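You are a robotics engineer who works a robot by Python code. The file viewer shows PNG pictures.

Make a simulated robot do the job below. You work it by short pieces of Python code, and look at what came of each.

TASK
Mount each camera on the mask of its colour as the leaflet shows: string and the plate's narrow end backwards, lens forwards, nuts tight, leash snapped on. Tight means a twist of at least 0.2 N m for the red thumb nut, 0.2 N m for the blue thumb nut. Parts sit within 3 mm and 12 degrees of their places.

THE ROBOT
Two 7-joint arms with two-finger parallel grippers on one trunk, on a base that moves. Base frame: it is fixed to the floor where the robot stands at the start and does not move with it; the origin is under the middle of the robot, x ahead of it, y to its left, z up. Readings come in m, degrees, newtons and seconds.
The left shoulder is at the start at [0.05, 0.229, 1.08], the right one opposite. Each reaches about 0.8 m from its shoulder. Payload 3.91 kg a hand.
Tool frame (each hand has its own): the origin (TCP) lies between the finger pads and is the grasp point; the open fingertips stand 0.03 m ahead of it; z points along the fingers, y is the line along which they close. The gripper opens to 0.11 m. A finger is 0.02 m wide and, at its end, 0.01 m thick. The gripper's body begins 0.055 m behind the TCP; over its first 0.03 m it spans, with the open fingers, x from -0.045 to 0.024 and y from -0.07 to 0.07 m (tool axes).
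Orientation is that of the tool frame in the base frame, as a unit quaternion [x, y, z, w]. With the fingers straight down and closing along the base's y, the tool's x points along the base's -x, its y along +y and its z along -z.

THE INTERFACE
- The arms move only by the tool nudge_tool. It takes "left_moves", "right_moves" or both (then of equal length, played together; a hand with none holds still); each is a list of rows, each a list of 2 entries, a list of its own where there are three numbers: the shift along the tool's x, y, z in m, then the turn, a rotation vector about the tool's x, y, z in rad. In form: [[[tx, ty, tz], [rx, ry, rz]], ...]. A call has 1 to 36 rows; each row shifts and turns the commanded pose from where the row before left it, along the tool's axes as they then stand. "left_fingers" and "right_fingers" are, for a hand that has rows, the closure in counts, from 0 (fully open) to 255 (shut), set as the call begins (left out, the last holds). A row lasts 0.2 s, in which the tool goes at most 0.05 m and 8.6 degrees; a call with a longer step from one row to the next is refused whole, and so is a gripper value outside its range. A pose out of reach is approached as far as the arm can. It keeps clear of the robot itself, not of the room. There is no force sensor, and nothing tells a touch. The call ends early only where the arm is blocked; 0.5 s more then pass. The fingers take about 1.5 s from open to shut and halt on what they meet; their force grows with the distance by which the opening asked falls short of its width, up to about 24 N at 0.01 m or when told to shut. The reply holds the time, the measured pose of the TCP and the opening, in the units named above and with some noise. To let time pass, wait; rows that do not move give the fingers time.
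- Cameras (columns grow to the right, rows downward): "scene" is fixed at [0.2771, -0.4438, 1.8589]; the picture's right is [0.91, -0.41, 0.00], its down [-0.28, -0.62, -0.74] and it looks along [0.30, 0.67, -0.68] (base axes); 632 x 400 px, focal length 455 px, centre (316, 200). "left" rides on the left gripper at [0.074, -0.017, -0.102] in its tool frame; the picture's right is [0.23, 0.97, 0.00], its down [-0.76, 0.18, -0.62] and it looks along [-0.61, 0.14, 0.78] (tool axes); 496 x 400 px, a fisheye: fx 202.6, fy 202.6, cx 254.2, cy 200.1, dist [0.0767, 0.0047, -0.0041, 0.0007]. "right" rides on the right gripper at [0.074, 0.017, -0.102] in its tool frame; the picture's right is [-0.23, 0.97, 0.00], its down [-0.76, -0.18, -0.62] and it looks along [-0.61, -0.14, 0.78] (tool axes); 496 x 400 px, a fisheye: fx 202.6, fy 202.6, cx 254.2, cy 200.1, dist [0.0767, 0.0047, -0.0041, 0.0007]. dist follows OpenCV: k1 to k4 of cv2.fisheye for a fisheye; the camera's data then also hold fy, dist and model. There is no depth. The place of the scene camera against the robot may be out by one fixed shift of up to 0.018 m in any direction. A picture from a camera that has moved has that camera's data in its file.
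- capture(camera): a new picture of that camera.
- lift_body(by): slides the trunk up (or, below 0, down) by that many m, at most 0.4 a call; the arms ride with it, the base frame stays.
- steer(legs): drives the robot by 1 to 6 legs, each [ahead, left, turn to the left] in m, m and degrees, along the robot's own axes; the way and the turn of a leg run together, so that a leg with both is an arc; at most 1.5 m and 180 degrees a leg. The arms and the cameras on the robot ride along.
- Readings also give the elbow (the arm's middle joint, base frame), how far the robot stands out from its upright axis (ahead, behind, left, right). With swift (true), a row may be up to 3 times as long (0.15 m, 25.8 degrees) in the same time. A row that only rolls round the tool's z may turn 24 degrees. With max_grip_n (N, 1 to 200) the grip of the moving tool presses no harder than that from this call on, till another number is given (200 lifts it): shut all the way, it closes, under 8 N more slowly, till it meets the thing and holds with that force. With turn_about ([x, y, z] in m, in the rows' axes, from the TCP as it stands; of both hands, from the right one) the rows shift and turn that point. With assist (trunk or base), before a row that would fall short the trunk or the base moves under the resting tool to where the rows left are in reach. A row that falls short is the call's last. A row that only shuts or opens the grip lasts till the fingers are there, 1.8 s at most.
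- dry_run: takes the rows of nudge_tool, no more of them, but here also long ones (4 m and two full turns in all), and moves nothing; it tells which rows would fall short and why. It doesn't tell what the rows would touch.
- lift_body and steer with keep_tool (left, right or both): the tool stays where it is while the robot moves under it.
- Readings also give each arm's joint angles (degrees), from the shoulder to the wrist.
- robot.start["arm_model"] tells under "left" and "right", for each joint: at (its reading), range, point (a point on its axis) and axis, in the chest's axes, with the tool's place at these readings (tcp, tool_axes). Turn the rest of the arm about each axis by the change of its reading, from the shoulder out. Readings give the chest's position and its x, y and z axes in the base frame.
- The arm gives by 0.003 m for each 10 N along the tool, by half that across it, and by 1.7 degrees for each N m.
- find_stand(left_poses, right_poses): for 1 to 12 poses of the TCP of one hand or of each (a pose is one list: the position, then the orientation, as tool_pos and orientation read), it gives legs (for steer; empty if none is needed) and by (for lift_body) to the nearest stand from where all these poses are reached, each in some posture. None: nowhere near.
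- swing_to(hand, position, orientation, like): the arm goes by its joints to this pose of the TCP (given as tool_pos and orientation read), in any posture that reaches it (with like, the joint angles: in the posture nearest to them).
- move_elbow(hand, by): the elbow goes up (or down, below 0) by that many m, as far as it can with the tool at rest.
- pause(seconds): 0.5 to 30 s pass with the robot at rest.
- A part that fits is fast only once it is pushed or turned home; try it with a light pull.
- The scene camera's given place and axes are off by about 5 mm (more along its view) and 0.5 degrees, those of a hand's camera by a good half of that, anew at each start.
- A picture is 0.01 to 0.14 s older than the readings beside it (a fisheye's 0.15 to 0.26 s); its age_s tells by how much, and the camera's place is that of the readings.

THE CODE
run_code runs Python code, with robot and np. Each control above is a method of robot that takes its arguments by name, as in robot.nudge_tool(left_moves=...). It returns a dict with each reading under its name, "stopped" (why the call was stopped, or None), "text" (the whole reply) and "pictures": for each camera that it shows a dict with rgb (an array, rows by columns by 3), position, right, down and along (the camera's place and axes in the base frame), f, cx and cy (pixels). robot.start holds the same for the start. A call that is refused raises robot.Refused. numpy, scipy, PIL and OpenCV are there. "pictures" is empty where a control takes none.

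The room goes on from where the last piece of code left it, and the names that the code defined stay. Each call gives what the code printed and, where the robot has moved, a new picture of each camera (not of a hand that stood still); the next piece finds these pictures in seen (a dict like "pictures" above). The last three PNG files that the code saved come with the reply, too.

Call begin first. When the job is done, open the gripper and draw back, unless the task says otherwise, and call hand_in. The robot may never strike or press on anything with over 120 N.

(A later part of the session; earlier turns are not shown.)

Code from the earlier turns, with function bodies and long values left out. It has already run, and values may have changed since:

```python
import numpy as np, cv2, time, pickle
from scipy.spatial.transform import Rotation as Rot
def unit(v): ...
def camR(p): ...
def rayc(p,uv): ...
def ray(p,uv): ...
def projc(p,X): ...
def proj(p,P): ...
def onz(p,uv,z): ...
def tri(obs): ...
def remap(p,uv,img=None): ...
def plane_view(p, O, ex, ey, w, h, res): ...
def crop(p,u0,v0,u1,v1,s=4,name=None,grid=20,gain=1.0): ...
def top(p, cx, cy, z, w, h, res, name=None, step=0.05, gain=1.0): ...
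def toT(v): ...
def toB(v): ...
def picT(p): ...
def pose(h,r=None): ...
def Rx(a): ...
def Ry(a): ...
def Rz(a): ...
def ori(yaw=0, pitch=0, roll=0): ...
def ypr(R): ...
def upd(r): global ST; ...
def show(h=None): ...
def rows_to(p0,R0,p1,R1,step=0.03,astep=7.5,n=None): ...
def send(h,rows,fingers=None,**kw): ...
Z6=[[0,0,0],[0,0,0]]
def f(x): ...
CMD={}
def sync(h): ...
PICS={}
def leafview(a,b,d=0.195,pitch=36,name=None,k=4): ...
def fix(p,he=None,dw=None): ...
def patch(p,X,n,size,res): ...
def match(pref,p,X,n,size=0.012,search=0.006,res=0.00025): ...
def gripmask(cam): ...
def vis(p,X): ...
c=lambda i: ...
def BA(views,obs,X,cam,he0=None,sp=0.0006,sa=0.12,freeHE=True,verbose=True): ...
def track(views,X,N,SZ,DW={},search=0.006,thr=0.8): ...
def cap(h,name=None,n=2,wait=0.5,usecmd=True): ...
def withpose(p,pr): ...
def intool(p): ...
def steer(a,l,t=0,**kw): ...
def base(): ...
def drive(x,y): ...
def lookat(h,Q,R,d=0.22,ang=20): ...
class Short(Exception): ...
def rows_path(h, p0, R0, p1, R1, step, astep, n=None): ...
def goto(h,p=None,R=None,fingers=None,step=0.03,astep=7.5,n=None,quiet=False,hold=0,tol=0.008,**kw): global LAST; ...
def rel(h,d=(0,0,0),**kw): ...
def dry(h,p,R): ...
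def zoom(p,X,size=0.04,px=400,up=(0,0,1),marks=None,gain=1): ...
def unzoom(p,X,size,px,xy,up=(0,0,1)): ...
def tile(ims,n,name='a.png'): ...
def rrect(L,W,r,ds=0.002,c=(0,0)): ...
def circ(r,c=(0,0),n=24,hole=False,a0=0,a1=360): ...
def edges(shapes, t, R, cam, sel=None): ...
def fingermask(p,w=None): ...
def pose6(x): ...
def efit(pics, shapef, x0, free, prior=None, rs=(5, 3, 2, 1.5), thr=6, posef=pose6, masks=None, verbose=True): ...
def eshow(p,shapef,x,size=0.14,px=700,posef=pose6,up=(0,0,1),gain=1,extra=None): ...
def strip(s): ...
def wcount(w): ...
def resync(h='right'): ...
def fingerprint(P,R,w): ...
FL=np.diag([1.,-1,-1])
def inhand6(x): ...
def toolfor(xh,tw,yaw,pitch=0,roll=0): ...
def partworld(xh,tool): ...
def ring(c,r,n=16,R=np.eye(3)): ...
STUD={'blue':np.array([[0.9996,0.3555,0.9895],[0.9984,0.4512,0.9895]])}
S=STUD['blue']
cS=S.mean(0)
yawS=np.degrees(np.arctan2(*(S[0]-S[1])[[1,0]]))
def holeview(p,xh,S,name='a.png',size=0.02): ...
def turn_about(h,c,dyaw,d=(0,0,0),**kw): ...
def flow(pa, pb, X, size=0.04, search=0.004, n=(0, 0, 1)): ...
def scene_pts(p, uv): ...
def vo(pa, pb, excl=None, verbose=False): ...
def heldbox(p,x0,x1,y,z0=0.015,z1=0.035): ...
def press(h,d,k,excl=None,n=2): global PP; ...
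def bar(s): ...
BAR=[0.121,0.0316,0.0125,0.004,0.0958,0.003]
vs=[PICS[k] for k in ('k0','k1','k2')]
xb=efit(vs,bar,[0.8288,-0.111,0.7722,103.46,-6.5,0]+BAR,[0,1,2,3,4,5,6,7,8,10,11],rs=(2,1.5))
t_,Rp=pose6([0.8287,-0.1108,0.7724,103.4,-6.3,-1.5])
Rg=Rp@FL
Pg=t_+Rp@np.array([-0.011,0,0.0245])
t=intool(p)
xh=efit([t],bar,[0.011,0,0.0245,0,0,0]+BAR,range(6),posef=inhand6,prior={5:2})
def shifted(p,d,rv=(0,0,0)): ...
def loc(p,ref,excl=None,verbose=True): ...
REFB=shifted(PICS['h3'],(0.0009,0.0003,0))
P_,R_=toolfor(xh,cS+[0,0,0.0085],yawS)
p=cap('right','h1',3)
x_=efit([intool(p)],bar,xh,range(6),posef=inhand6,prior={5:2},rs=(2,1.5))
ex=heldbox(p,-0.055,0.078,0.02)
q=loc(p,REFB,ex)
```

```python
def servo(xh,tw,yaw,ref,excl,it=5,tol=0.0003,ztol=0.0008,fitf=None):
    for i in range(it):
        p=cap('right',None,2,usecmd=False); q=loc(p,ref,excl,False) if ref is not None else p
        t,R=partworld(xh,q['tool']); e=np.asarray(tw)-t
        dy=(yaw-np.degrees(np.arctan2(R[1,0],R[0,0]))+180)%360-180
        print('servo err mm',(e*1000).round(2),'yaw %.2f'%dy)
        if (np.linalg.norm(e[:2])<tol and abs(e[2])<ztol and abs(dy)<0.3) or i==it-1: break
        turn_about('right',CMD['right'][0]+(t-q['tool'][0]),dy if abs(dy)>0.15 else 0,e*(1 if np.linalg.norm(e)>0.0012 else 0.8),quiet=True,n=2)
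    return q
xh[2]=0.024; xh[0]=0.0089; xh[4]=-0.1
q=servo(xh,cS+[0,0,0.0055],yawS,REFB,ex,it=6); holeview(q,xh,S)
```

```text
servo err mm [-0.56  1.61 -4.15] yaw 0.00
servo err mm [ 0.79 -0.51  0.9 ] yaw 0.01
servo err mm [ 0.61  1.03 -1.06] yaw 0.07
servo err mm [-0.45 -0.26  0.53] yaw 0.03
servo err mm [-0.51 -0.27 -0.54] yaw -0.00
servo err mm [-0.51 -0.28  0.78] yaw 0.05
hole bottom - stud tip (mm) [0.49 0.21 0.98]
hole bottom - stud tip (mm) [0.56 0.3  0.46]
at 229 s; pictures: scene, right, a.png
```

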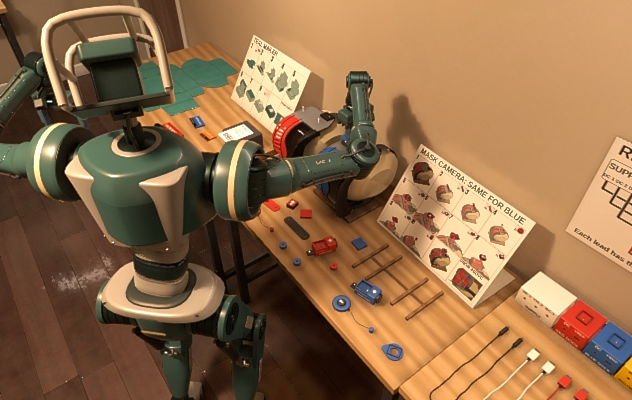

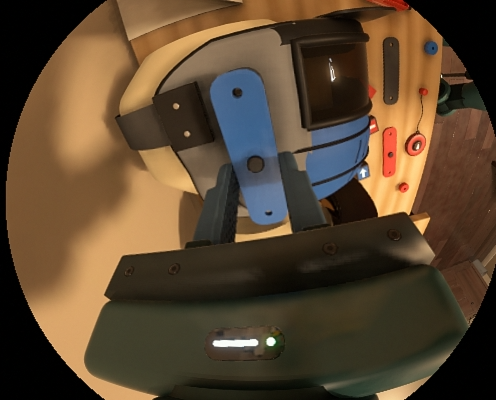

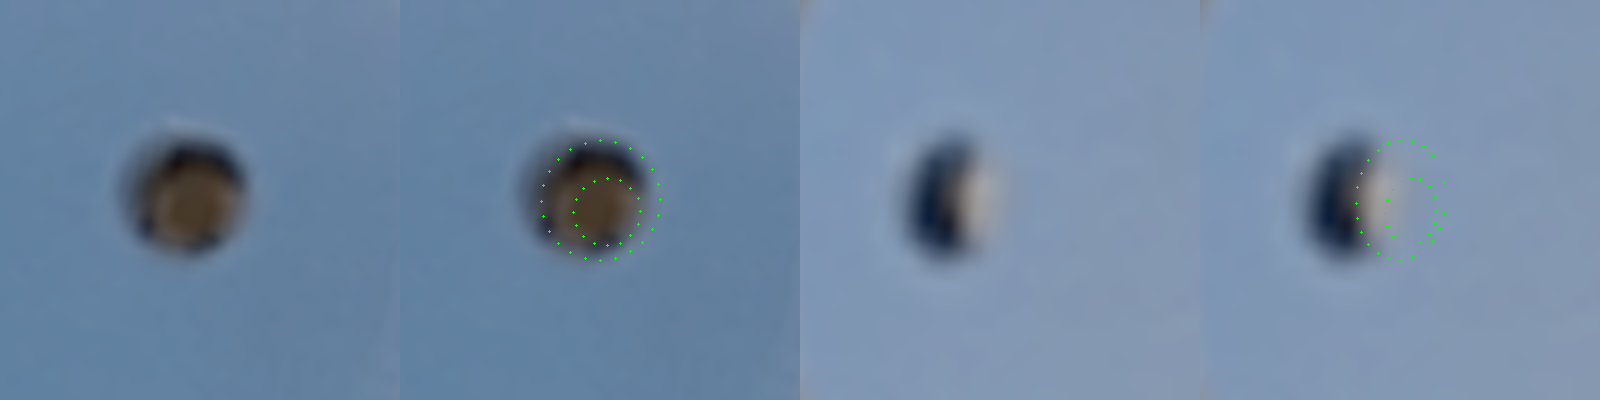

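```python
rel('right',(0.0002,0,-0.0045),n=4)
p=cap('right','h3b',3,usecmd=False); q=loc(p,REFB,ex); holeview(q,xh,S)
x_=efit([intool(p)],bar,xh,range(6),posef=inhand6,prior={5:2},rs=(3,2,1.5))
```

```text
right at [0.9993 0.4118 1.0153] ypr [90.9 -0.1  0.3] err [-0.  -2.3  1.8] [-0.   0.1  0.1] w 0.0309
vo n 52 52 med px 0.35
loc - read (mm) [-0.17  0.55  0.43] deg [-0.08 -0.19 -0.08]
hole bottom - stud tip (mm) [ 0.22  0.02 -1.24]
hole bottom - stud tip (mm) [ 0.    0.11 -1.89]
efit [0.0087 0.0001 0.0241] [-0.11 -0.09  0.83] [121.   31.6  12.5   4.   95.8   3. ] n [86] med px 0.17
at 231 s; pictures: scene, a.png
```

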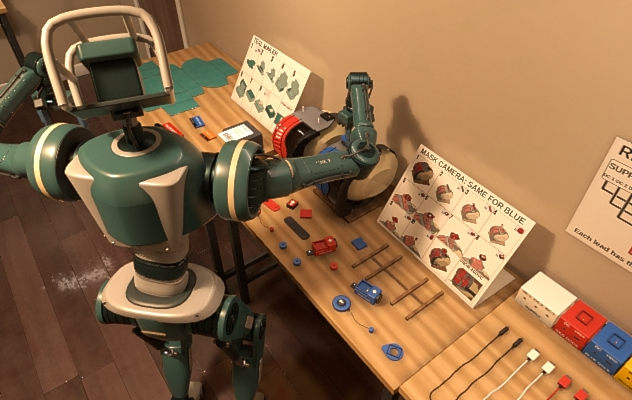

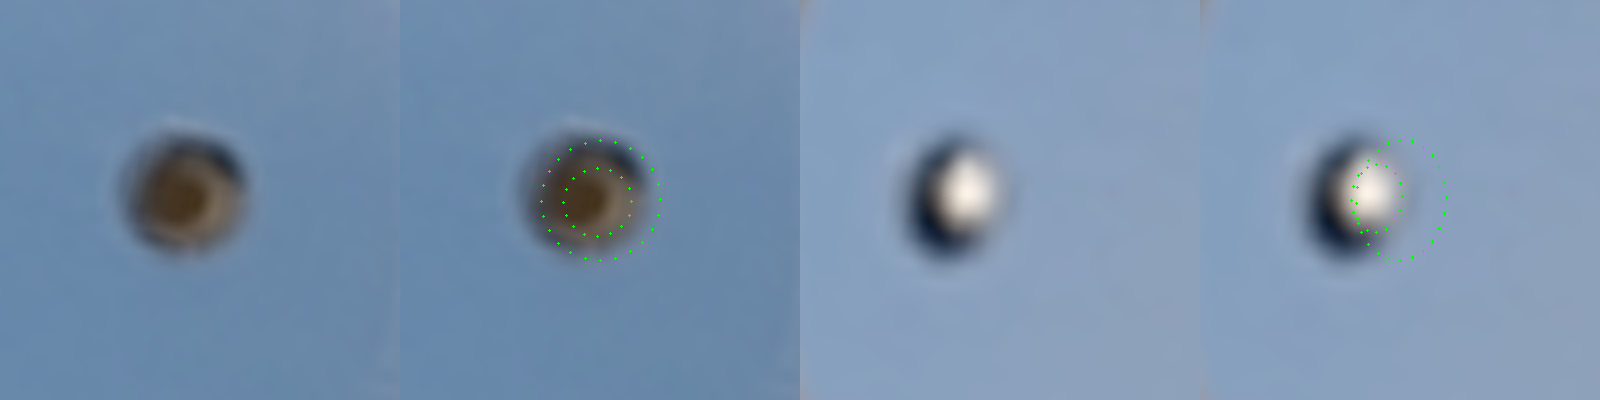

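```python
rel('right',(0,0,-0.0125),n=10)
p=cap('right',None,2,usecmd=False)
x_=efit([intool(p)],bar,xh,range(6),posef=inhand6,prior={5:2},rs=(3,2,1.5))
goto('right',fingers=wcount(0.046),hold=4)
rel('right',(0,0,0.04),step=0.01); goto('right',fingers=wcount(0.08),hold=3)
pa=cap('right','pb0'); goto('right',[0.985,0.39,1.04],ori(0,10)); pb=cap('right','pb1')
goto('right',[0.95,0.39,1.02],ori(0,42),fingers=0); pc=cap('right','pb2')
x_=efit([pa,pb],bar,[0.999,0.4033,0.975,90.7,0,0]+BAR,range(6),rs=(4,3,2,1.5))
tile([eshow(q,bar,x_,0.15,600) for q in (pa,pb)]+[zoom(pc,x_[:3],0.15,600)],3)
```

```text
right at [0.9995 0.4113 1.0022] ypr [90.9 -0.1  0.3] err [ 0.2 -2.7  1.2] [-0.   0.1  0.1] w 0.0309
efit [0.0087 0.0001 0.0239] [ 0.   -0.15  0.29] [121.   31.6  12.5   4.   95.8   3. ] n [78] med px 0.18
right at [0.9995 0.4113 1.0022] ypr [91.1 -0.1  0.3] err [ 0.2 -2.7  1.2] [-0.   0.1  0.3] w 0.0461
right at [1.     0.412  1.0421] ypr [91.1 -0.1  0.3] err [ 0.7 -2.1  1.1] [-0.   0.1  0.3] w 0.0461
right at [1.0001 0.412  1.0421] ypr [91.1 -0.1  0.3] err [ 0.8 -2.1  1.1] [-0.   0.1  0.3] w 0.08
right at [0.9854 0.388  1.0419] ypr [-0.2 10.  -0. ] err [ 0.4 -2.   1.9] [-0.  -0.  -0.2] w 0.08
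right at [0.9495 0.387  1.0228] ypr [ 0.5 42.3 -0.4] err [-0.5 -3.   2.8] [-0.3 -0.3  0.3] w 0.11
efit [0.9989 0.4039 0.9755] [90.83  0.08 -2.6 ] [121.   31.6  12.5   4.   95.8   3. ] n [107, 93] med px 0.24
at 243 s; pictures: scene, right, a.png
```

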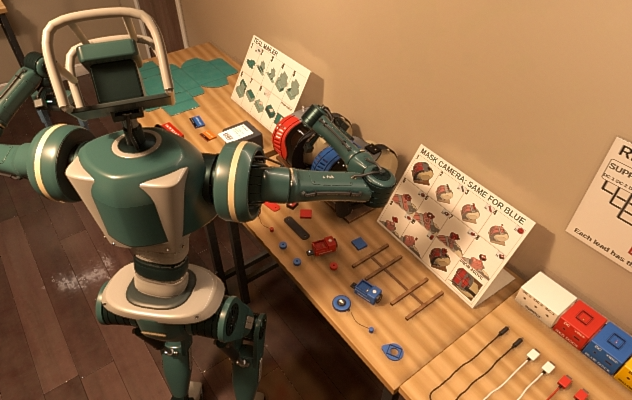

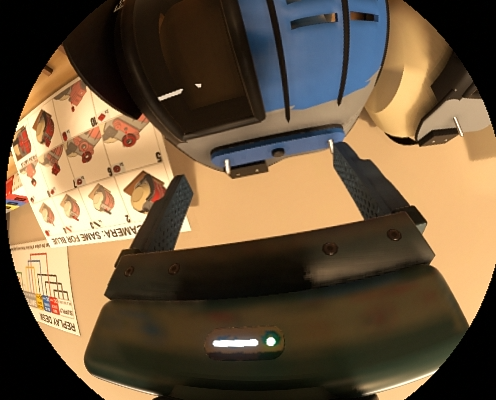

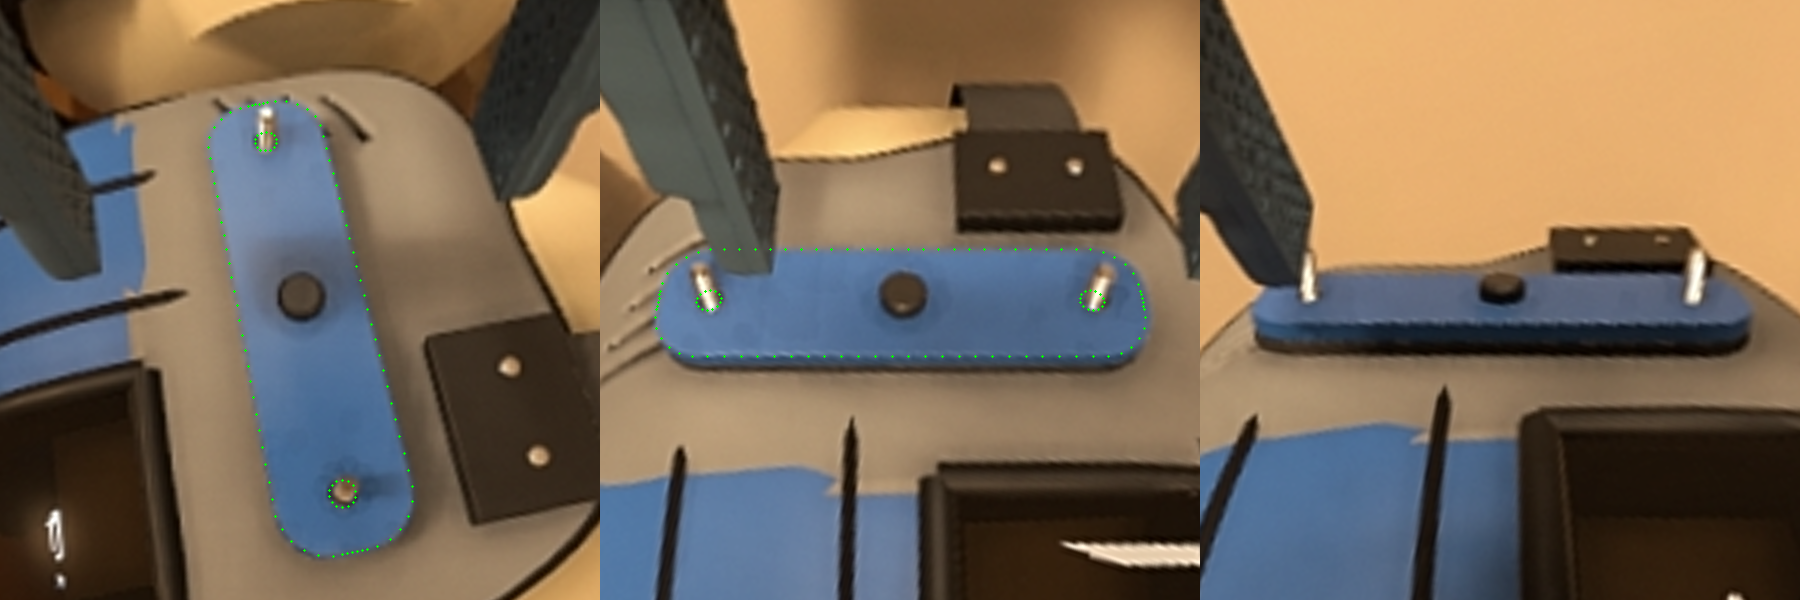

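```python
goto('right',[0.90,0.39,1.06],ori(0,20)); goto('right',[0.78,0.36,1.0],ori(0,0)); sync('right'); show('right')
dry('right',[0.70,0.30,0.86],ori(0,0))
goto('right',[0.70,0.30,0.86],ori(0,0)); cap('right','n0'); show('right')
```

```text
right at [0.8997 0.3883 1.0635] ypr [ 0.5 20.4 -0.2] err [-0.3 -1.7  3.5] [-0.2 -0.4  0.4] w 0.11
right at [0.7802 0.3585 1.0015] ypr [-0.   0.2 -0.5] err [ 0.2 -1.5  1.5] [-0.5 -0.2 -0. ] w 0.11
right p [0.7802 0.3585 1.0015] ypr [-0.   0.2 -0.5] w 0.11 q [46.0, 73.1, -42.7, 127.5, 83.3, -101.1, 94.0] elb [0.781 0.062 1.138]
every row is in reach
right at [0.7003 0.2985 0.8602] ypr [ 0.3 -0.2 -0.1] err [ 0.3 -1.5  0.2] [-0.1  0.2  0.3] w 0.11
right p [0.7003 0.2986 0.8604] ypr [ 0.3 -0.2  0. ] w 0.11 q [21.0, 81.3, -56.7, 137.9, 57.4, -73.7, 103.2] elb [0.749 0.019 1.143]
at 248 s; pictures: scene, right
```

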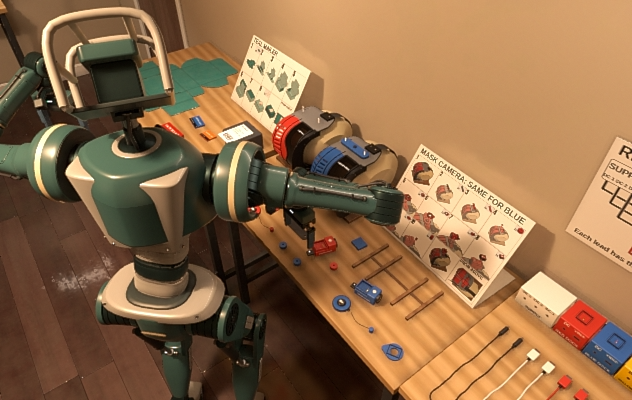

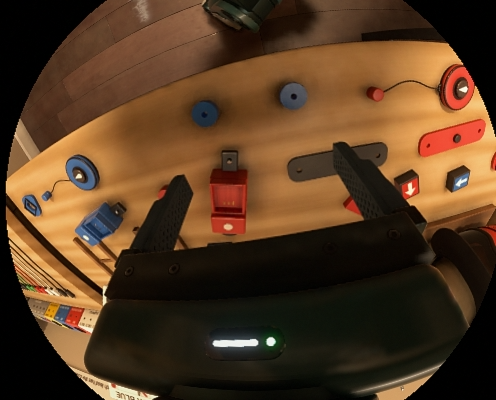

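```python
goto('right',[0.675,0.26,0.84],ori(90,0)); cap('right','n1',3); show('right')
goto('right',[0.68,0.22,0.83],ori(90,30)); cap('right','n2',3); show('right')
def nut(s): return [(*circ(s[0],n=48),-s[1],0),(*circ(s[2],n=14,hole=True),None,0)]
vs=[PICS[k] for k in ('n0','n1','n2')]
NUTX=[]
for uv in ((205,113.5),(293.5,96)):
    c_=onz(vs[0],uv,0.775); x_=efit(vs,nut,[*c_,0,0,0,0.012,0.015,0.0027],[0,1,2,6,7,8],rs=(4,3,2,1.5)); NUTX.append(x_)
tile([eshow(q,nut,x_,0.05,400,gain=1.3) for x_ in NUTX for q in vs],3)
```

```text
right at [0.6751 0.2573 0.839 ] ypr [90.5  0.2  0.3] err [ 0.1 -2.7 -1. ] [0.2 0.3 0.5] w 0.11
right p [0.675  0.2583 0.8406] ypr [90.4  0.3  0.4] w 0.11 q [15.4, 88.1, -63.7, 141.1, 48.2, -63.3, 17.4] elb [0.744 0.004 1.18 ]
right at [0.6805 0.2181 0.8294] ypr [90.1 30.5  0.2] err [ 0.5 -1.9 -0.6] [0.5 0.2 0.2] w 0.11
right p [0.6807 0.2178 0.8294] ypr [90.  30.3  0.1] w 0.11 q [36.0, 105.6, -107.3, 132.9, -10.0, -7.0, 53.8] elb [ 0.699 -0.034  1.249]
efit [0.6627 0.2581 0.775 ] [0. 0. 0.] [11.94 10.65  2.59] n [62, 62, 62] med px 0.27
efit [0.665  0.3402 0.7753] [0. 0. 0.] [11.5  11.25  2.31] n [62, 62, 62] med px 0.29
at 253 s; pictures: scene, right, a.png
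```

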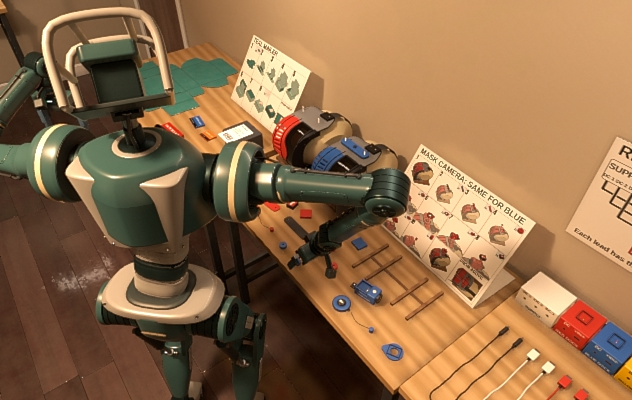

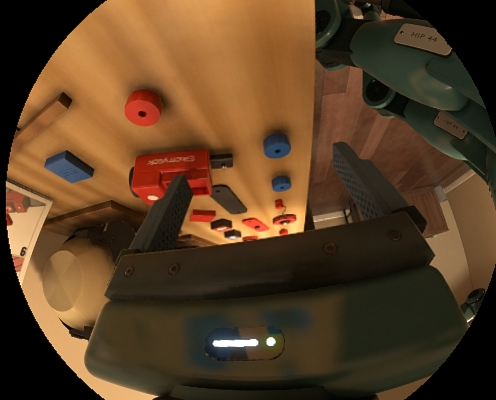

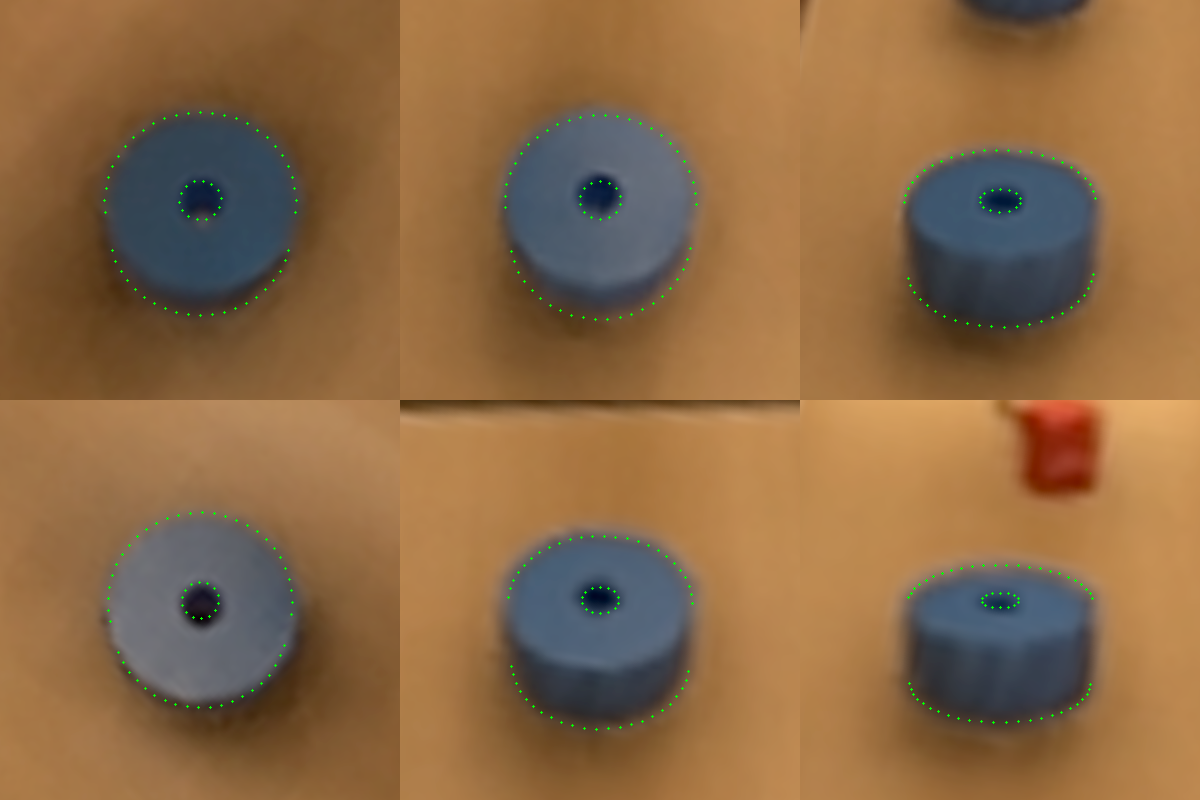

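```python
NUT=[0.012,0.011,0.0025]
goto('right',[0.675,0.26,0.85],ori(90,0),fingers=wcount(0.045)); 
goto('right',[0.6627,0.2581,0.82],ori(90,0)); show('right'); p=resync(); p=cap('right','n3',3)
x_=efit([p,PICS['n0'],PICS['n1']],nut,[0.6627,0.2581,0.775,0,0,0]+NUT,[0,1,2],rs=(3,2,1.5))
x_=efit([p],nut,[*x_[:2],0.775,0,0,0]+NUT,[0,1],rs=(3,2,1.5))
goto('right',[*x_[:2],0.7955],ori(90,0),step=0.008); p=cap('right','n4',3,usecmd=False)
x_=efit([p],nut,[*x_[:2],0.775,0,0,0]+NUT,[0,1],rs=(3,2,1.5)); print('nut - tcp',(x_[:3]-p['tool'][0])*1000)
tile([eshow(p,nut,x_,0.07,500,gain=1.3)],1)
```

```text
right at [0.6746 0.2593 0.8497] ypr [90.2  0.2  0.3] err [-0.4 -0.7 -0.3] [0.2 0.3 0.2] w 0.0442
right at [0.6637 0.2567 0.8203] ypr [90.2  0.2  0.3] err [ 1.  -1.4  0.3] [0.2 0.3 0.2] w 0.0442
right p [0.6637 0.2567 0.8203] ypr [90.2  0.2  0.3] w 0.0442 q [1.3, 83.9, -53.7, 139.7, 42.6, -64.3, 19.0] elb [0.741 0.001 1.15 ]
efit [0.6628 0.258  0.7755] [0. 0. 0.] [12.  11.   2.5] n [61, 62, 62] med px 0.40
efit [0.6632 0.2577 0.775 ] [0. 0. 0.] [12.  11.   2.5] n [62] med px 0.13
right at [0.6641 0.258  0.7944] ypr [90.2 -0.2  0. ] err [ 0.9  0.3 -1.1] [-0.2  0.   0.2] w 0.0442
efit [0.6627 0.2584 0.775 ] [0. 0. 0.] [12.  11.   2.5] n [62] med px 0.21
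nut - tcp [ -0.1598   0.1412 -20.1161]
at 258 s; pictures: scene, right, a.png
```

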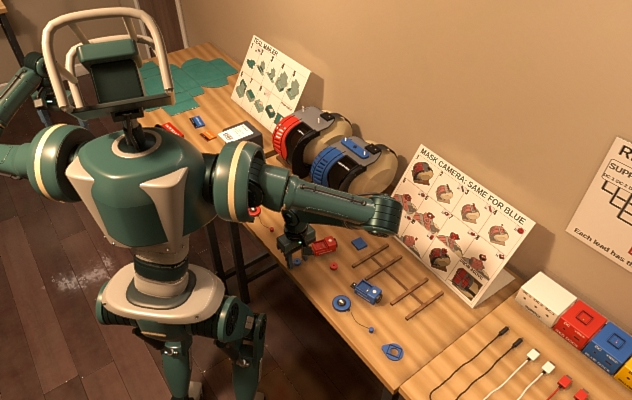

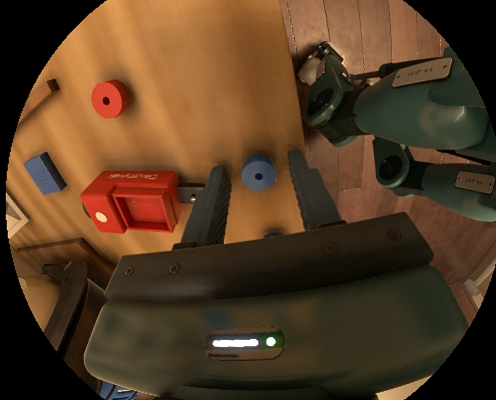

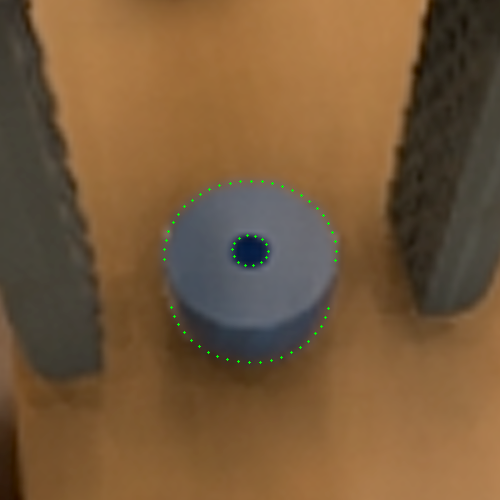

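```python
goto('right',fingers=wcount(0.028),hold=3); goto('right',fingers=255,hold=4)
rel('right',(0,0,0.03),step=0.01); p=cap('right','n5',3); t=intool(p)
xn=efit([t],nut,[0,0,0.020,0,0,0]+NUT,[0,1],posef=inhand6,rs=(2,1.5))
im0=eshow(t,nut,xn,0.05,450,posef=inhand6,up=(0,0,-1),gain=1.3)
goto('right',[0.74,0.28,0.95],ori(90,0)); goto('right',[0.85,0.32,1.08],ori(130,0)); 
P_,R_=toolfor(xn,S[0]+[0,0,0.015+0.045],180+190); goto('right',P_,R_); resync()
P_,R_=toolfor(xn,S[0]+[0,0,0.015+0.023],180+190); goto('right',P_,R_,step=0.008); show('right')
p=cap('right','n6',3)
x_=efit([p],bar,[0.9989,0.4035,0.9755,90.8,0,0]+BAR,[0,1,2,3],rs=(3,2,1.5))
tile([im0,zoom(p,S[0],0.03,450,marks=ring(S[0],0.0017)),eshow(p,bar,x_,0.15,450)],3)
```

```text
right at [0.6639 0.258  0.7949] ypr [90.2 -0.2  0. ] err [ 0.7  0.3 -0.6] [-0.2  0.   0.2] w 0.0274
right at [0.6639 0.258  0.7949] ypr [90.2 -0.2  0. ] err [ 0.7  0.3 -0.6] [-0.2  0.   0.2] w 0.0235
right at [0.6637 0.2579 0.8256] ypr [90.2 -0.1 -0.1] err [0.5 0.2 0.1] [-0.1 -0.1  0.2] w 0.0223
efit [ 0.     -0.0001  0.02  ] [0. 0. 0.] [12.  11.   2.5] n [38] med px 0.21
right at [0.7396 0.2799 0.9514] ypr [90.2 -0.2  0. ] err [-0.4 -0.1  1.4] [-0.2  0.   0.2] w 0.0223
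right at [0.8496 0.3209 1.0809] ypr [130.4  -0.1  -0. ] err [-0.4  0.9  0.9] [-0.1 -0.1  0.4] w 0.0223
right at [1.0001 0.3563 1.0703] ypr [-169.6   -0.3    0.2] err [0.5 1.  0.8] [-0.1 -0.3  0.4] w 0.0223
right at [0.9987 0.3559 1.0475] ypr [-170.4    0.2   -0.2] err [-0.9  0.5  0. ] [ 0.1  0.2 -0.4] w 0.0223
right p [0.9987 0.3559 1.0475] ypr [-170.4    0.2   -0.2] w 0.0223 q [70.0, 61.2, -51.8, 74.7, 75.0, -106.9, -136.4] elb [0.809 0.133 1.153]
efit [0.999  0.4032 0.9758] [90.88  0.    0.  ] [121.   31.6  12.5   4.   95.8   3. ] n [98] med px 0.17
at 270 s; pictures: scene, right, a.png
```

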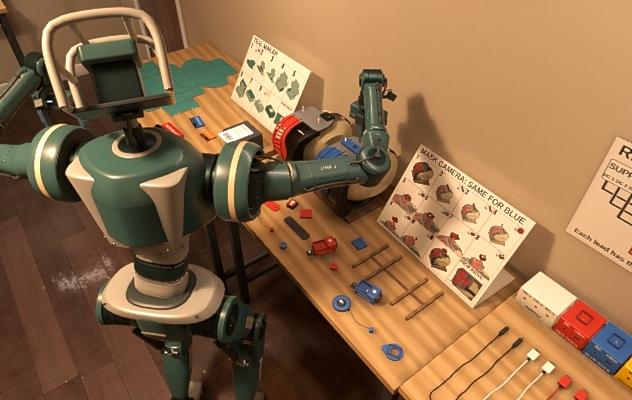

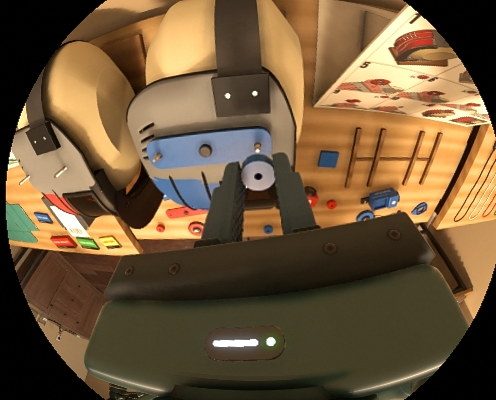

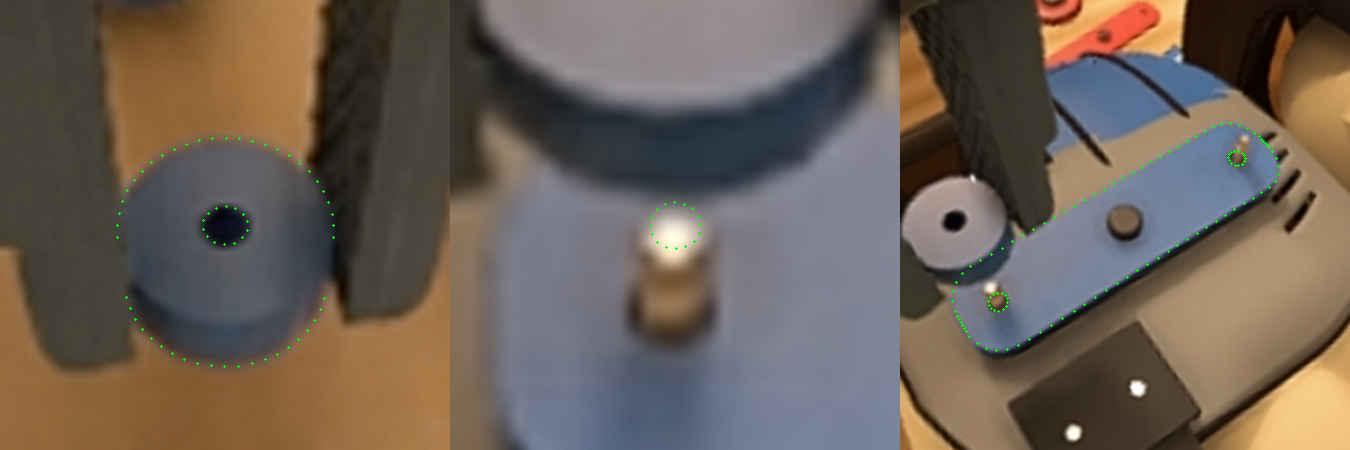

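```python
BARX={'blue':np.array([0.9989,0.4035,0.9755,90.83,0,0]+BAR)}
def hullmask(p,pts,m=None):
    m=fingermask(p) if m is None else m.copy()
    for P in pts:
        h_=np.zeros_like(m); cv2.fillConvexPoly(h_,cv2.convexHull(np.round(proj(p,P)).astype('i4')),1)
        m[cv2.dilate(h_,np.ones((5,5),'u1'))>0]=0
    return m
def cyl(c,r,h): return np.vstack([ring(c,r),ring(np.asarray(c)-[0,0,h],r)])
def locbar(p,col,hide=(),verbose=False):
    B=BARX[col]; hide=list(hide)+[cyl(s_+[0,0,0.001],0.003,0.015) for s_ in STUD[col]]
    x=efit([p],bar,B,[0,1,2,3],prior={2:0.001,3:0.2},rs=(4,2.5,1.5),masks=[hullmask(p,hide)],verbose=verbose)
    D=Rz(B[3]-x[3]); return fix(withpose(p,(B[:3]+D@(p['tool'][0]-x[:3]),D@p['tool'][1])))
def nutstate(col,k,xn,name=None,hide=(),fit=True):
    p=cap('right',name,2,usecmd=False)
    q=locbar(p,col,[cyl(partworld(xn,p['tool'])[0],0.0125,0.015)]+list(hide))
    x_=efit([intool(p)],nut,xn,[1,2],posef=inhand6,rs=(3,1.5),verbose=False) if fit else xn
    t,R=partworld(x_,q['tool']); e=t-STUD[col][k]
    print('nut axis off mm',(e[:2]*1000).round(2),'top above bar %.2f'%((t[2]-BARX[col][2])*1000),'in hand',(x_[1:3]*1000).round(2),'loc-cmd',((q['tool'][0]-CMD['right'][0])*1000).round(1),'yaw %.1f'%ypr(q['tool'][1])[0],'w',p['w'])
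    return q,t,x_
def nutservo(col,k,xn,h,it=5,hide=()):
    for i in range(it):
        q,t,_=nutstate(col,k,xn,hide=hide,fit=False); e=STUD[col][k]+[0,0,0.015+h]-t
        if (np.linalg.norm(e[:2])<0.0004 and abs(e[2])<0.001) or i==it-1: break
        rel('right',e*(1 if np.linalg.norm(e)>0.0012 else 0.7),quiet=True,step=0.006)
    return q
q=nutservo('blue',0,xn,0.002,6)
for i in range(3):
    rel('right',(0,0,-0.0015),n=2,quiet=True); q,t,x_=nutstate('blue',0,xn)
```

```text
nut axis off mm [-0.64  0.13] top above bar 52.10 in hand [-0.12 20.  ] loc-cmd [-0.6  0.1  0.1] yaw -170.4 w 0.0223
nut axis off mm [-0.29  0.34] top above bar 30.17 in hand [-0.12 20.  ] loc-cmd [-0.9  0.4 -0.7] yaw -170.3 w 0.0223
nut axis off mm [-0.27  0.31] top above bar 30.24 in hand [-0.12 20.  ] loc-cmd [-1.1  0.6 -1.2] yaw -170.3 w 0.0223
nut axis off mm [ 0.59 -0.36] top above bar 31.13 in hand [-0.12 20.  ] loc-cmd [-0.4  0.2 -0.9] yaw -170.3 w 0.0223
nut axis off mm [-0.27  0.41] top above bar 31.26 in hand [-0.12 20.  ] loc-cmd [-0.8  0.7 -0.7] yaw -170.3 w 0.0223
nut axis off mm [-0.79 -0.51] top above bar 31.26 in hand [-0.12 20.  ] loc-cmd [-1.5  0.1 -0.5] yaw -170.3 w 0.0223
nut axis off mm [-0.04 -1.05] top above bar 29.65 in hand [-0.14 19.98] loc-cmd [-0.8 -0.5 -0.6] yaw -170.3 w 0.0223
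nut axis off mm [-0.82  0.57] top above bar 26.60 in hand [-0.15 19.95] loc-cmd [-1.6  1.1 -2.2] yaw -170.3 w 0.0223
nut axis off mm [-0.71  0.53] top above bar 25.82 in hand [-0.14 19.95] loc-cmd [-1.5  1.1 -1.5] yaw -170.3 w 0.0223
at 279 s; pictures: scene, right
```

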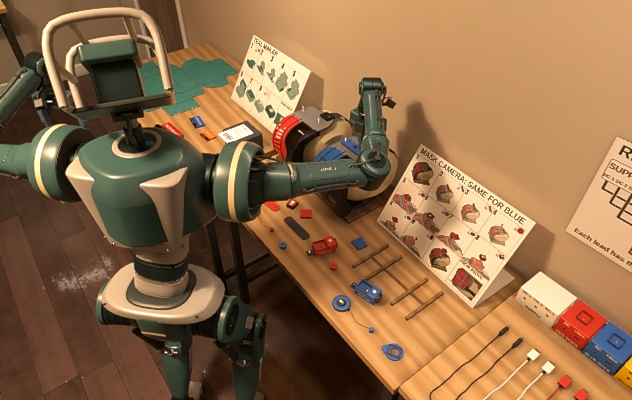

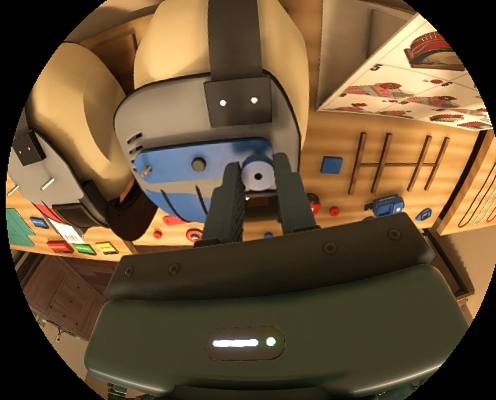

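```python
for i in range(3):
    rel('right',(0.0002,-0.0002,-0.0015),n=2,quiet=True); q,t,x_=nutstate('blue',0,xn)
```

```text
nut axis off mm [ 0.5  -0.66] top above bar 25.75 in hand [-0.15 19.9 ] loc-cmd [-0.4  0.  -0.1] yaw -170.4 w 0.0223
nut axis off mm [ 0.11 -0.33] top above bar 23.46 in hand [-0.13 20.09] loc-cmd [-1.   0.6 -0.7] yaw -170.3 w 0.0223
nut axis off mm [ 0.18 -0.42] top above bar 21.50 in hand [-0.17 20.14] loc-cmd [-1.2  0.6 -1.1] yaw -170.3 w 0.0223
at 282 s; pictures: scene, right
```

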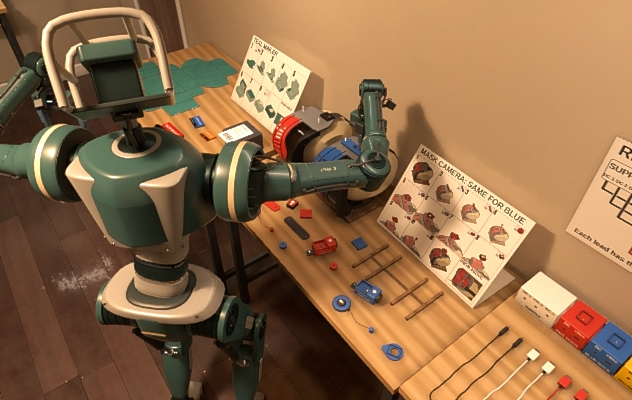

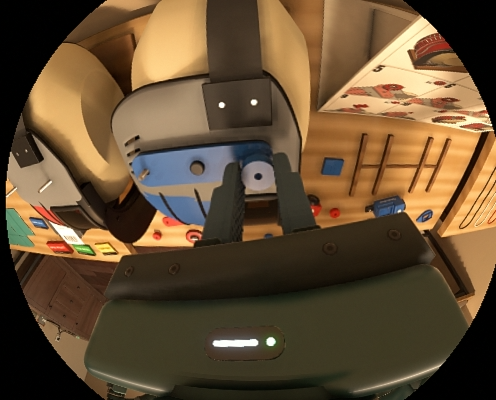

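```python
for i in range(3):
    rel('right',(0,0,-0.0015),n=2,quiet=True); q,t,x_=nutstate('blue',0,xn)
```

```text
nut axis off mm [ 0.18 -0.51] top above bar 20.25 in hand [-0.17 20.1 ] loc-cmd [-1.2  0.5 -0.9] yaw -170.3 w 0.0223
nut axis off mm [0.48 0.02] top above bar 18.18 in hand [-0.18 20.13] loc-cmd [-0.8  1.1 -1.4] yaw -170.2 w 0.0225
nut axis off mm [0.47 0.15] top above bar 18.04 in hand [-0.18 20.21] loc-cmd [-0.9  1.2  0. ] yaw -170.2 w 0.0225
at 285 s; pictures: scene, right
```

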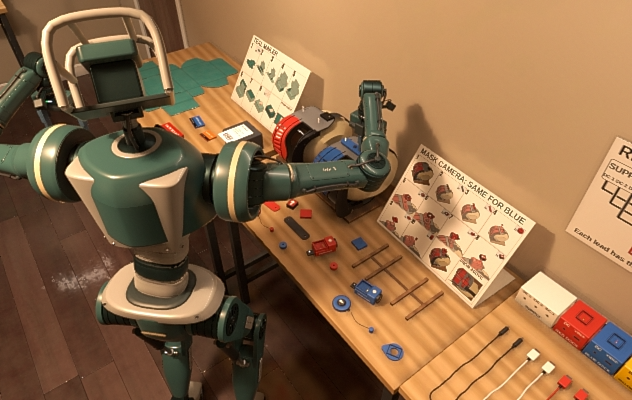

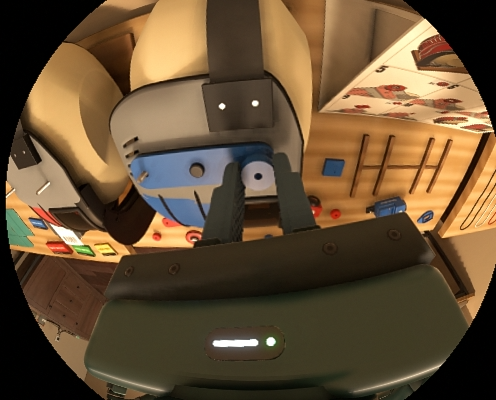

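```python
def yawof(R): return ypr(R)[0]
def twist(col,k,xn,deg,dz=0,hide=(),name=None,astep=7.5):
    c=partworld(xn,CMD['right'])[0]
    turn_about('right',c,-deg,(0,0,dz),quiet=True,astep=astep,hold=1)
    q,t,x_=nutstate(col,k,xn,hide=hide,name=name)
    lag=lambda R:np.degrees(Rot.from_matrix(R@CMD['right'][1].T).as_rotvec())[2]
    print('    lag deg: picture %.2f camera %.2f reading %.2f'%(lag(q['tool'][1]),lag(q['campose'][1]),lag(q['read'][1])),'q7',q['q'][6])
    return q,t,x_
q,t,x_=twist('blue',0,xn,0,-0.0005)
ims=[]
for i in range(6):
    q,t,x_=twist('blue',0,xn,30,-0.0001); ims.append(zoom(intool(q),[0,0,0.024],0.04,300,up=(0,0,-1),gain=1.3))
tile(ims,6)
```

```text
nut axis off mm [0.46 0.14] top above bar 18.12 in hand [-0.17 20.16] loc-cmd [-0.9  1.2  0.5] yaw -170.2 w 0.0225
    lag deg: picture -0.23 camera -0.20 reading -0.29 q7 -136.8
nut axis off mm [0.16 0.62] top above bar 17.47 in hand [-0.25 20.16] loc-cmd [-1.3  1.6 -0. ] yaw 160.0 w 0.0225
    lag deg: picture -0.01 camera -0.07 reading 0.13 q7 -107.3
nut axis off mm [0.45 3.79] top above bar 17.66 in hand [-0.22 19.96] loc-cmd [-1.   4.8  0.1] yaw 130.0 w 0.0225
    lag deg: picture -0.04 camera -0.07 reading -0.00 q7 -77.4
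nut axis off mm [0.86 3.93] top above bar 18.07 in hand [-0.04 20.21] loc-cmd [-0.5  5.1  0.8] yaw 100.1 w 0.0225
    lag deg: picture 0.09 camera 0.06 reading 0.13 q7 -47.7
nut axis off mm [0.46 0.66] top above bar 17.87 in hand [-0.24 20.  ] loc-cmd [-1.2  1.9  0.5] yaw 70.3 w 0.0225
    lag deg: picture 0.28 camera 0.23 reading 0.32 q7 -18.0
nut axis off mm [1.73 2.53] top above bar 14.86 in hand [-0.16 19.93] loc-cmd [ 0.3  3.7 -2.5] yaw 40.0 w 0.0225
    lag deg: picture 0.03 camera 0.08 reading 0.06 q7 11.7
nut axis off mm [1.2  0.96] top above bar 16.31 in hand [-0.03 19.84] loc-cmd [-0.3  2.  -1. ] yaw 10.1 w 0.0225
    lag deg: picture 0.14 camera 0.07 reading 0.07 q7 41.1
at 296 s; pictures: scene, right, a.png
```

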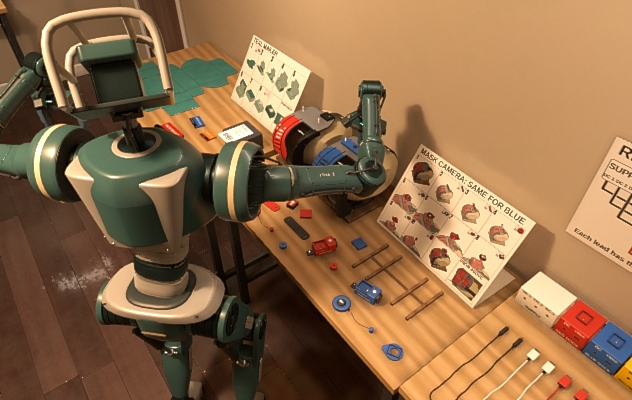

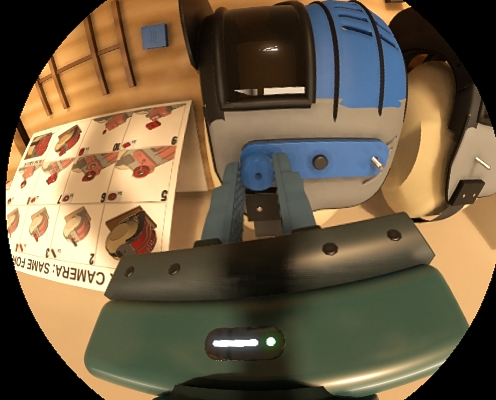

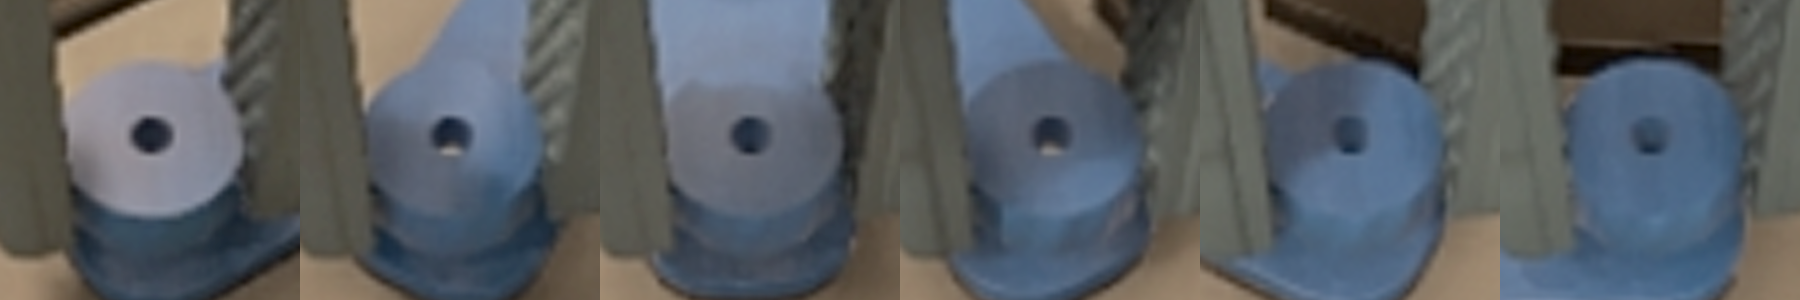

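```python
def twist(xn,deg,dz=0,name=None,astep=7.5):
    c=partworld(xn,CMD['right'])[0]
    turn_about('right',c,-deg,(0,0,dz),quiet=True,astep=astep,hold=1)
    q=cap('right',name,2,usecmd=False)
    lag=lambda R:np.degrees(Rot.from_matrix(R@CMD['right'][1].T).as_rotvec())[2]
    print('q7 %.0f lag %.2f %.2f'%(q['q'][6],lag(q['campose'][1]),lag(q['read'][1])),'tcp',q['tool'][0],'read-cmd',((q['tool'][0]-CMD['right'][0])*1000).round(1),'w',q['w'])
    return q
ims=[]
for i in range(4):
    q=twist(xn,30,-0.00015); ims.append(zoom(intool(q),[0,0,0.024],0.04,300,up=(0,0,-1),gain=1.3))
tile(ims,6)
```

```text
q7 71 lag -0.03 0.02 tcp [0.9997 0.3555 1.0133] read-cmd [-1.4  1.2  0.8] w 0.0225
q7 101 lag 0.37 0.36 tcp [1.0001 0.3559 1.0135] read-cmd [-1.   1.6  1.2] w 0.0225
q7 131 lag 0.31 0.38 tcp [0.9993 0.3555 1.0132] read-cmd [-1.9  1.2  1. ] w 0.0225
q7 160 lag 0.11 -0.00 tcp [0.9997 0.3554 1.0137] read-cmd [-1.4  1.2  1.6] w 0.0225
at 303 s; pictures: scene, right, a.png
```

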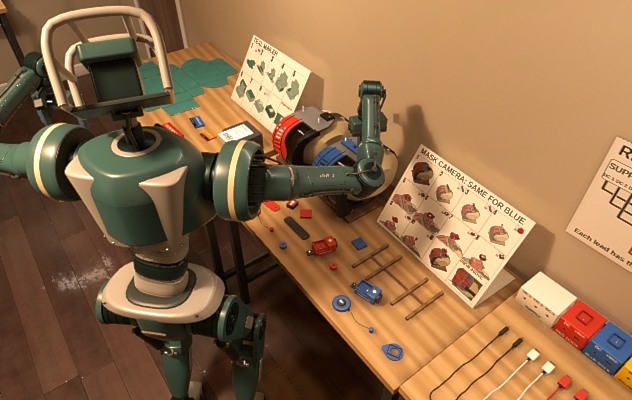

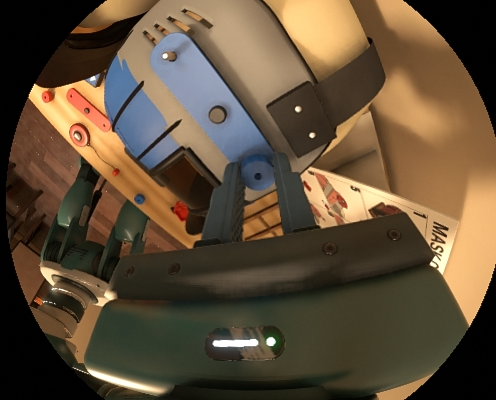

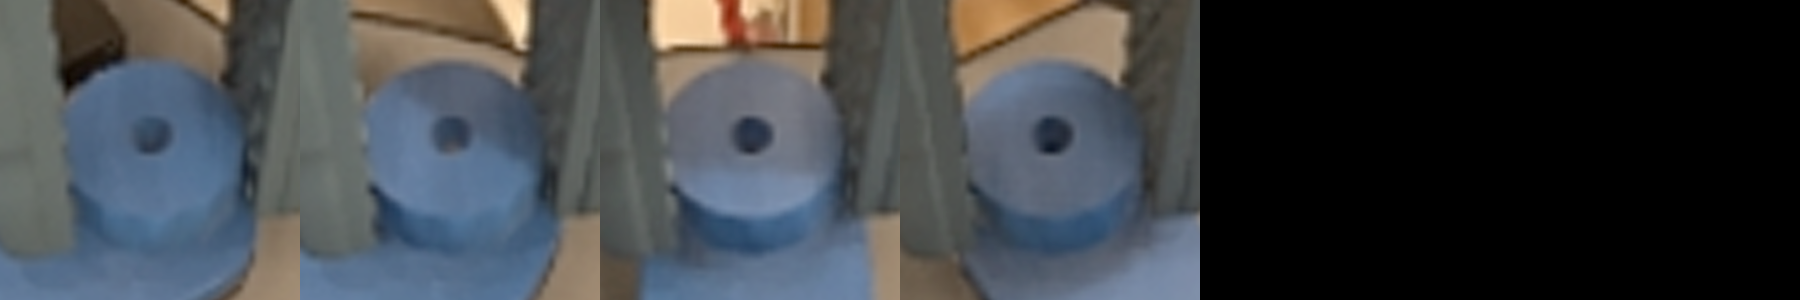

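```python
ex=heldbox(q,-0.016,0.016,0.016,0.018,0.036)
p=press('right',(0,0,0.0015),3,ex)
x_=efit([intool(p)],nut,xn,[1,2],posef=inhand6,rs=(3,1.5))
```

```text
step 0 moved mm [ 0.   -0.05 -0.01] turn [ 0.04  0.   -0.01] total [ 0.   -0.05 -0.01] read [0.9997 0.3554 1.0137] read-cmd [-1.4  1.2  0.1] w 0.0225
step 1 moved mm [ 0.   -0.03 -0.  ] turn [ 0.02  0.01 -0.01] total [ 0.   -0.08 -0.02] read [0.9997 0.3554 1.0137] read-cmd [-1.4  1.2 -1.4] w 0.0225
step 2 moved mm [ 0.03 -0.04 -0.01] turn [ 0.02  0.05 -0.01] total [ 0.04 -0.12 -0.03] read [0.9997 0.3554 1.0136] read-cmd [-1.4  1.2 -2.9] w 0.0225
efit [ 0.     -0.0002  0.0202] [0. 0. 0.] [12.  11.   2.5] n [39] med px 0.22
at 306 s; pictures: scene
```

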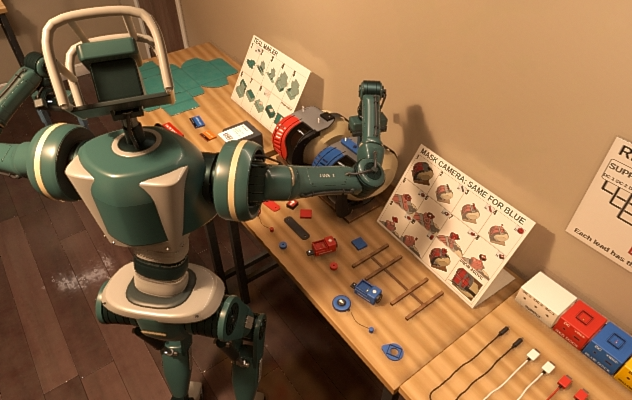

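```python
def roll(h,deg,dz=0,astep=20,fingers=None):
    # pure roll about the tool's z (positive = clockwise from above)
    n=int(np.ceil(abs(deg)/astep-1e-9)); rows=[[[0,0,0],[0,0,np.radians(deg)/n]]]*n
    if dz: rows=[[[0,0,-dz],[0,0,0]]]+rows
    r=send(h,rows+[Z6],fingers); p0,R0=CMD[h]; CMD[h]=(p0-dz*R0[:,2],R0@Rz(deg))
    ea=np.degrees(Rot.from_matrix(pose(h)[1]@CMD[h][1].T).magnitude())
    if r.get('stopped') or ea>4: print(r['text']); sync(h); raise Short('roll')
def lagread(name=None):
    q=cap('right',name,2,usecmd=False)
    lag=lambda R:np.degrees(Rot.from_matrix(R@CMD['right'][1].T).as_rotvec())[2]
    q['lag']=(2*lag(q['campose'][1])+lag(q['read'][1]))/3
    print('q7 %.0f lag %.2f'%(q['q'][6],q['lag']),'tcp',q['tool'][0],'read-cmd',((q['tool'][0]-CMD['right'][0])*1000).round(1),'w',q['w'])
    return q
def centre(P,it=3,tol=0.0006):
    for i in range(it):
        q=cap('right',None,1,usecmd=False); e=np.asarray(P)-q['tool'][0]
        if np.linalg.norm(e[:2])<tol and abs(e[2])<0.0009: break
        rel('right',e*0.85,quiet=True)
    return q
def stroke(col,k,z,parts=5,stop=0.75,pitch=0.0008,start=-163,end=163):
    goto('right',fingers=wcount(0.038),hold=3,quiet=True)
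    roll('right',start-ST['right_joint angles'][6])
    q=centre([*STUD[col][k][:2],z]); q=cap('right',None,3,usecmd=False)
    x_=efit([q],nut,[*STUD[col][k][:2],z-0.02,0,0,0]+NUT,[2],rs=(3,2,1.5),verbose=False); print('nut top above bar %.2f'%((x_[2]-BARX[col][2])*1000))
    goto('right',fingers=wcount(0.027),hold=2,quiet=True); goto('right',fingers=255,hold=4,quiet=True)
    q=lagread(); ims=[zoom(intool(q),[0,0,0.024],0.04,250,up=(0,0,-1),gain=1.3)]
    d=(end-start)/parts
    for i in range(parts):
        roll('right',d,-pitch*d/360,astep=15); q=lagread(); ims.append(zoom(intool(q),[0,0,0.024],0.04,250,up=(0,0,-1),gain=1.3))
        if q['lag']>stop: print('resists'); break
    return q,ims
rel('right',(0,0,-0.003))
q,ims=stroke('blue',0,1.0130); tile(ims,6)
```

```text
right at [1.0003 0.3556 1.0131] ypr [-110.    -0.4   -0.1] err [-0.8  1.3 -0.4] [ 0.4 -0.  -0. ] w 0.0225
nut top above bar 16.99
q7 -159 lag -0.32 tcp [0.9997 0.3558 1.0129] read-cmd [-1.2  0.3  1.2] w 0.0229
q7 -95 lag -0.22 tcp [0.9996 0.3562 1.0133] read-cmd [-1.3  0.7  1.7] w 0.0224
q7 -30 lag -0.29 tcp [0.9992 0.3551 1.0128] read-cmd [-1.7 -0.4  1.4] w 0.0224
q7 35 lag -0.24 tcp [0.9997 0.3553 1.0118] read-cmd [-1.3 -0.2  0.5] w 0.0224
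q7 99 lag -0.23 tcp [0.9998 0.355  1.0126] read-cmd [-1.1 -0.5  1.5] w 0.0224
q7 163 lag -0.25 tcp [0.9998 0.3549 1.013 ] read-cmd [-1.2 -0.6  2. ] w 0.0224
at 328 s; pictures: scene, a.png
```

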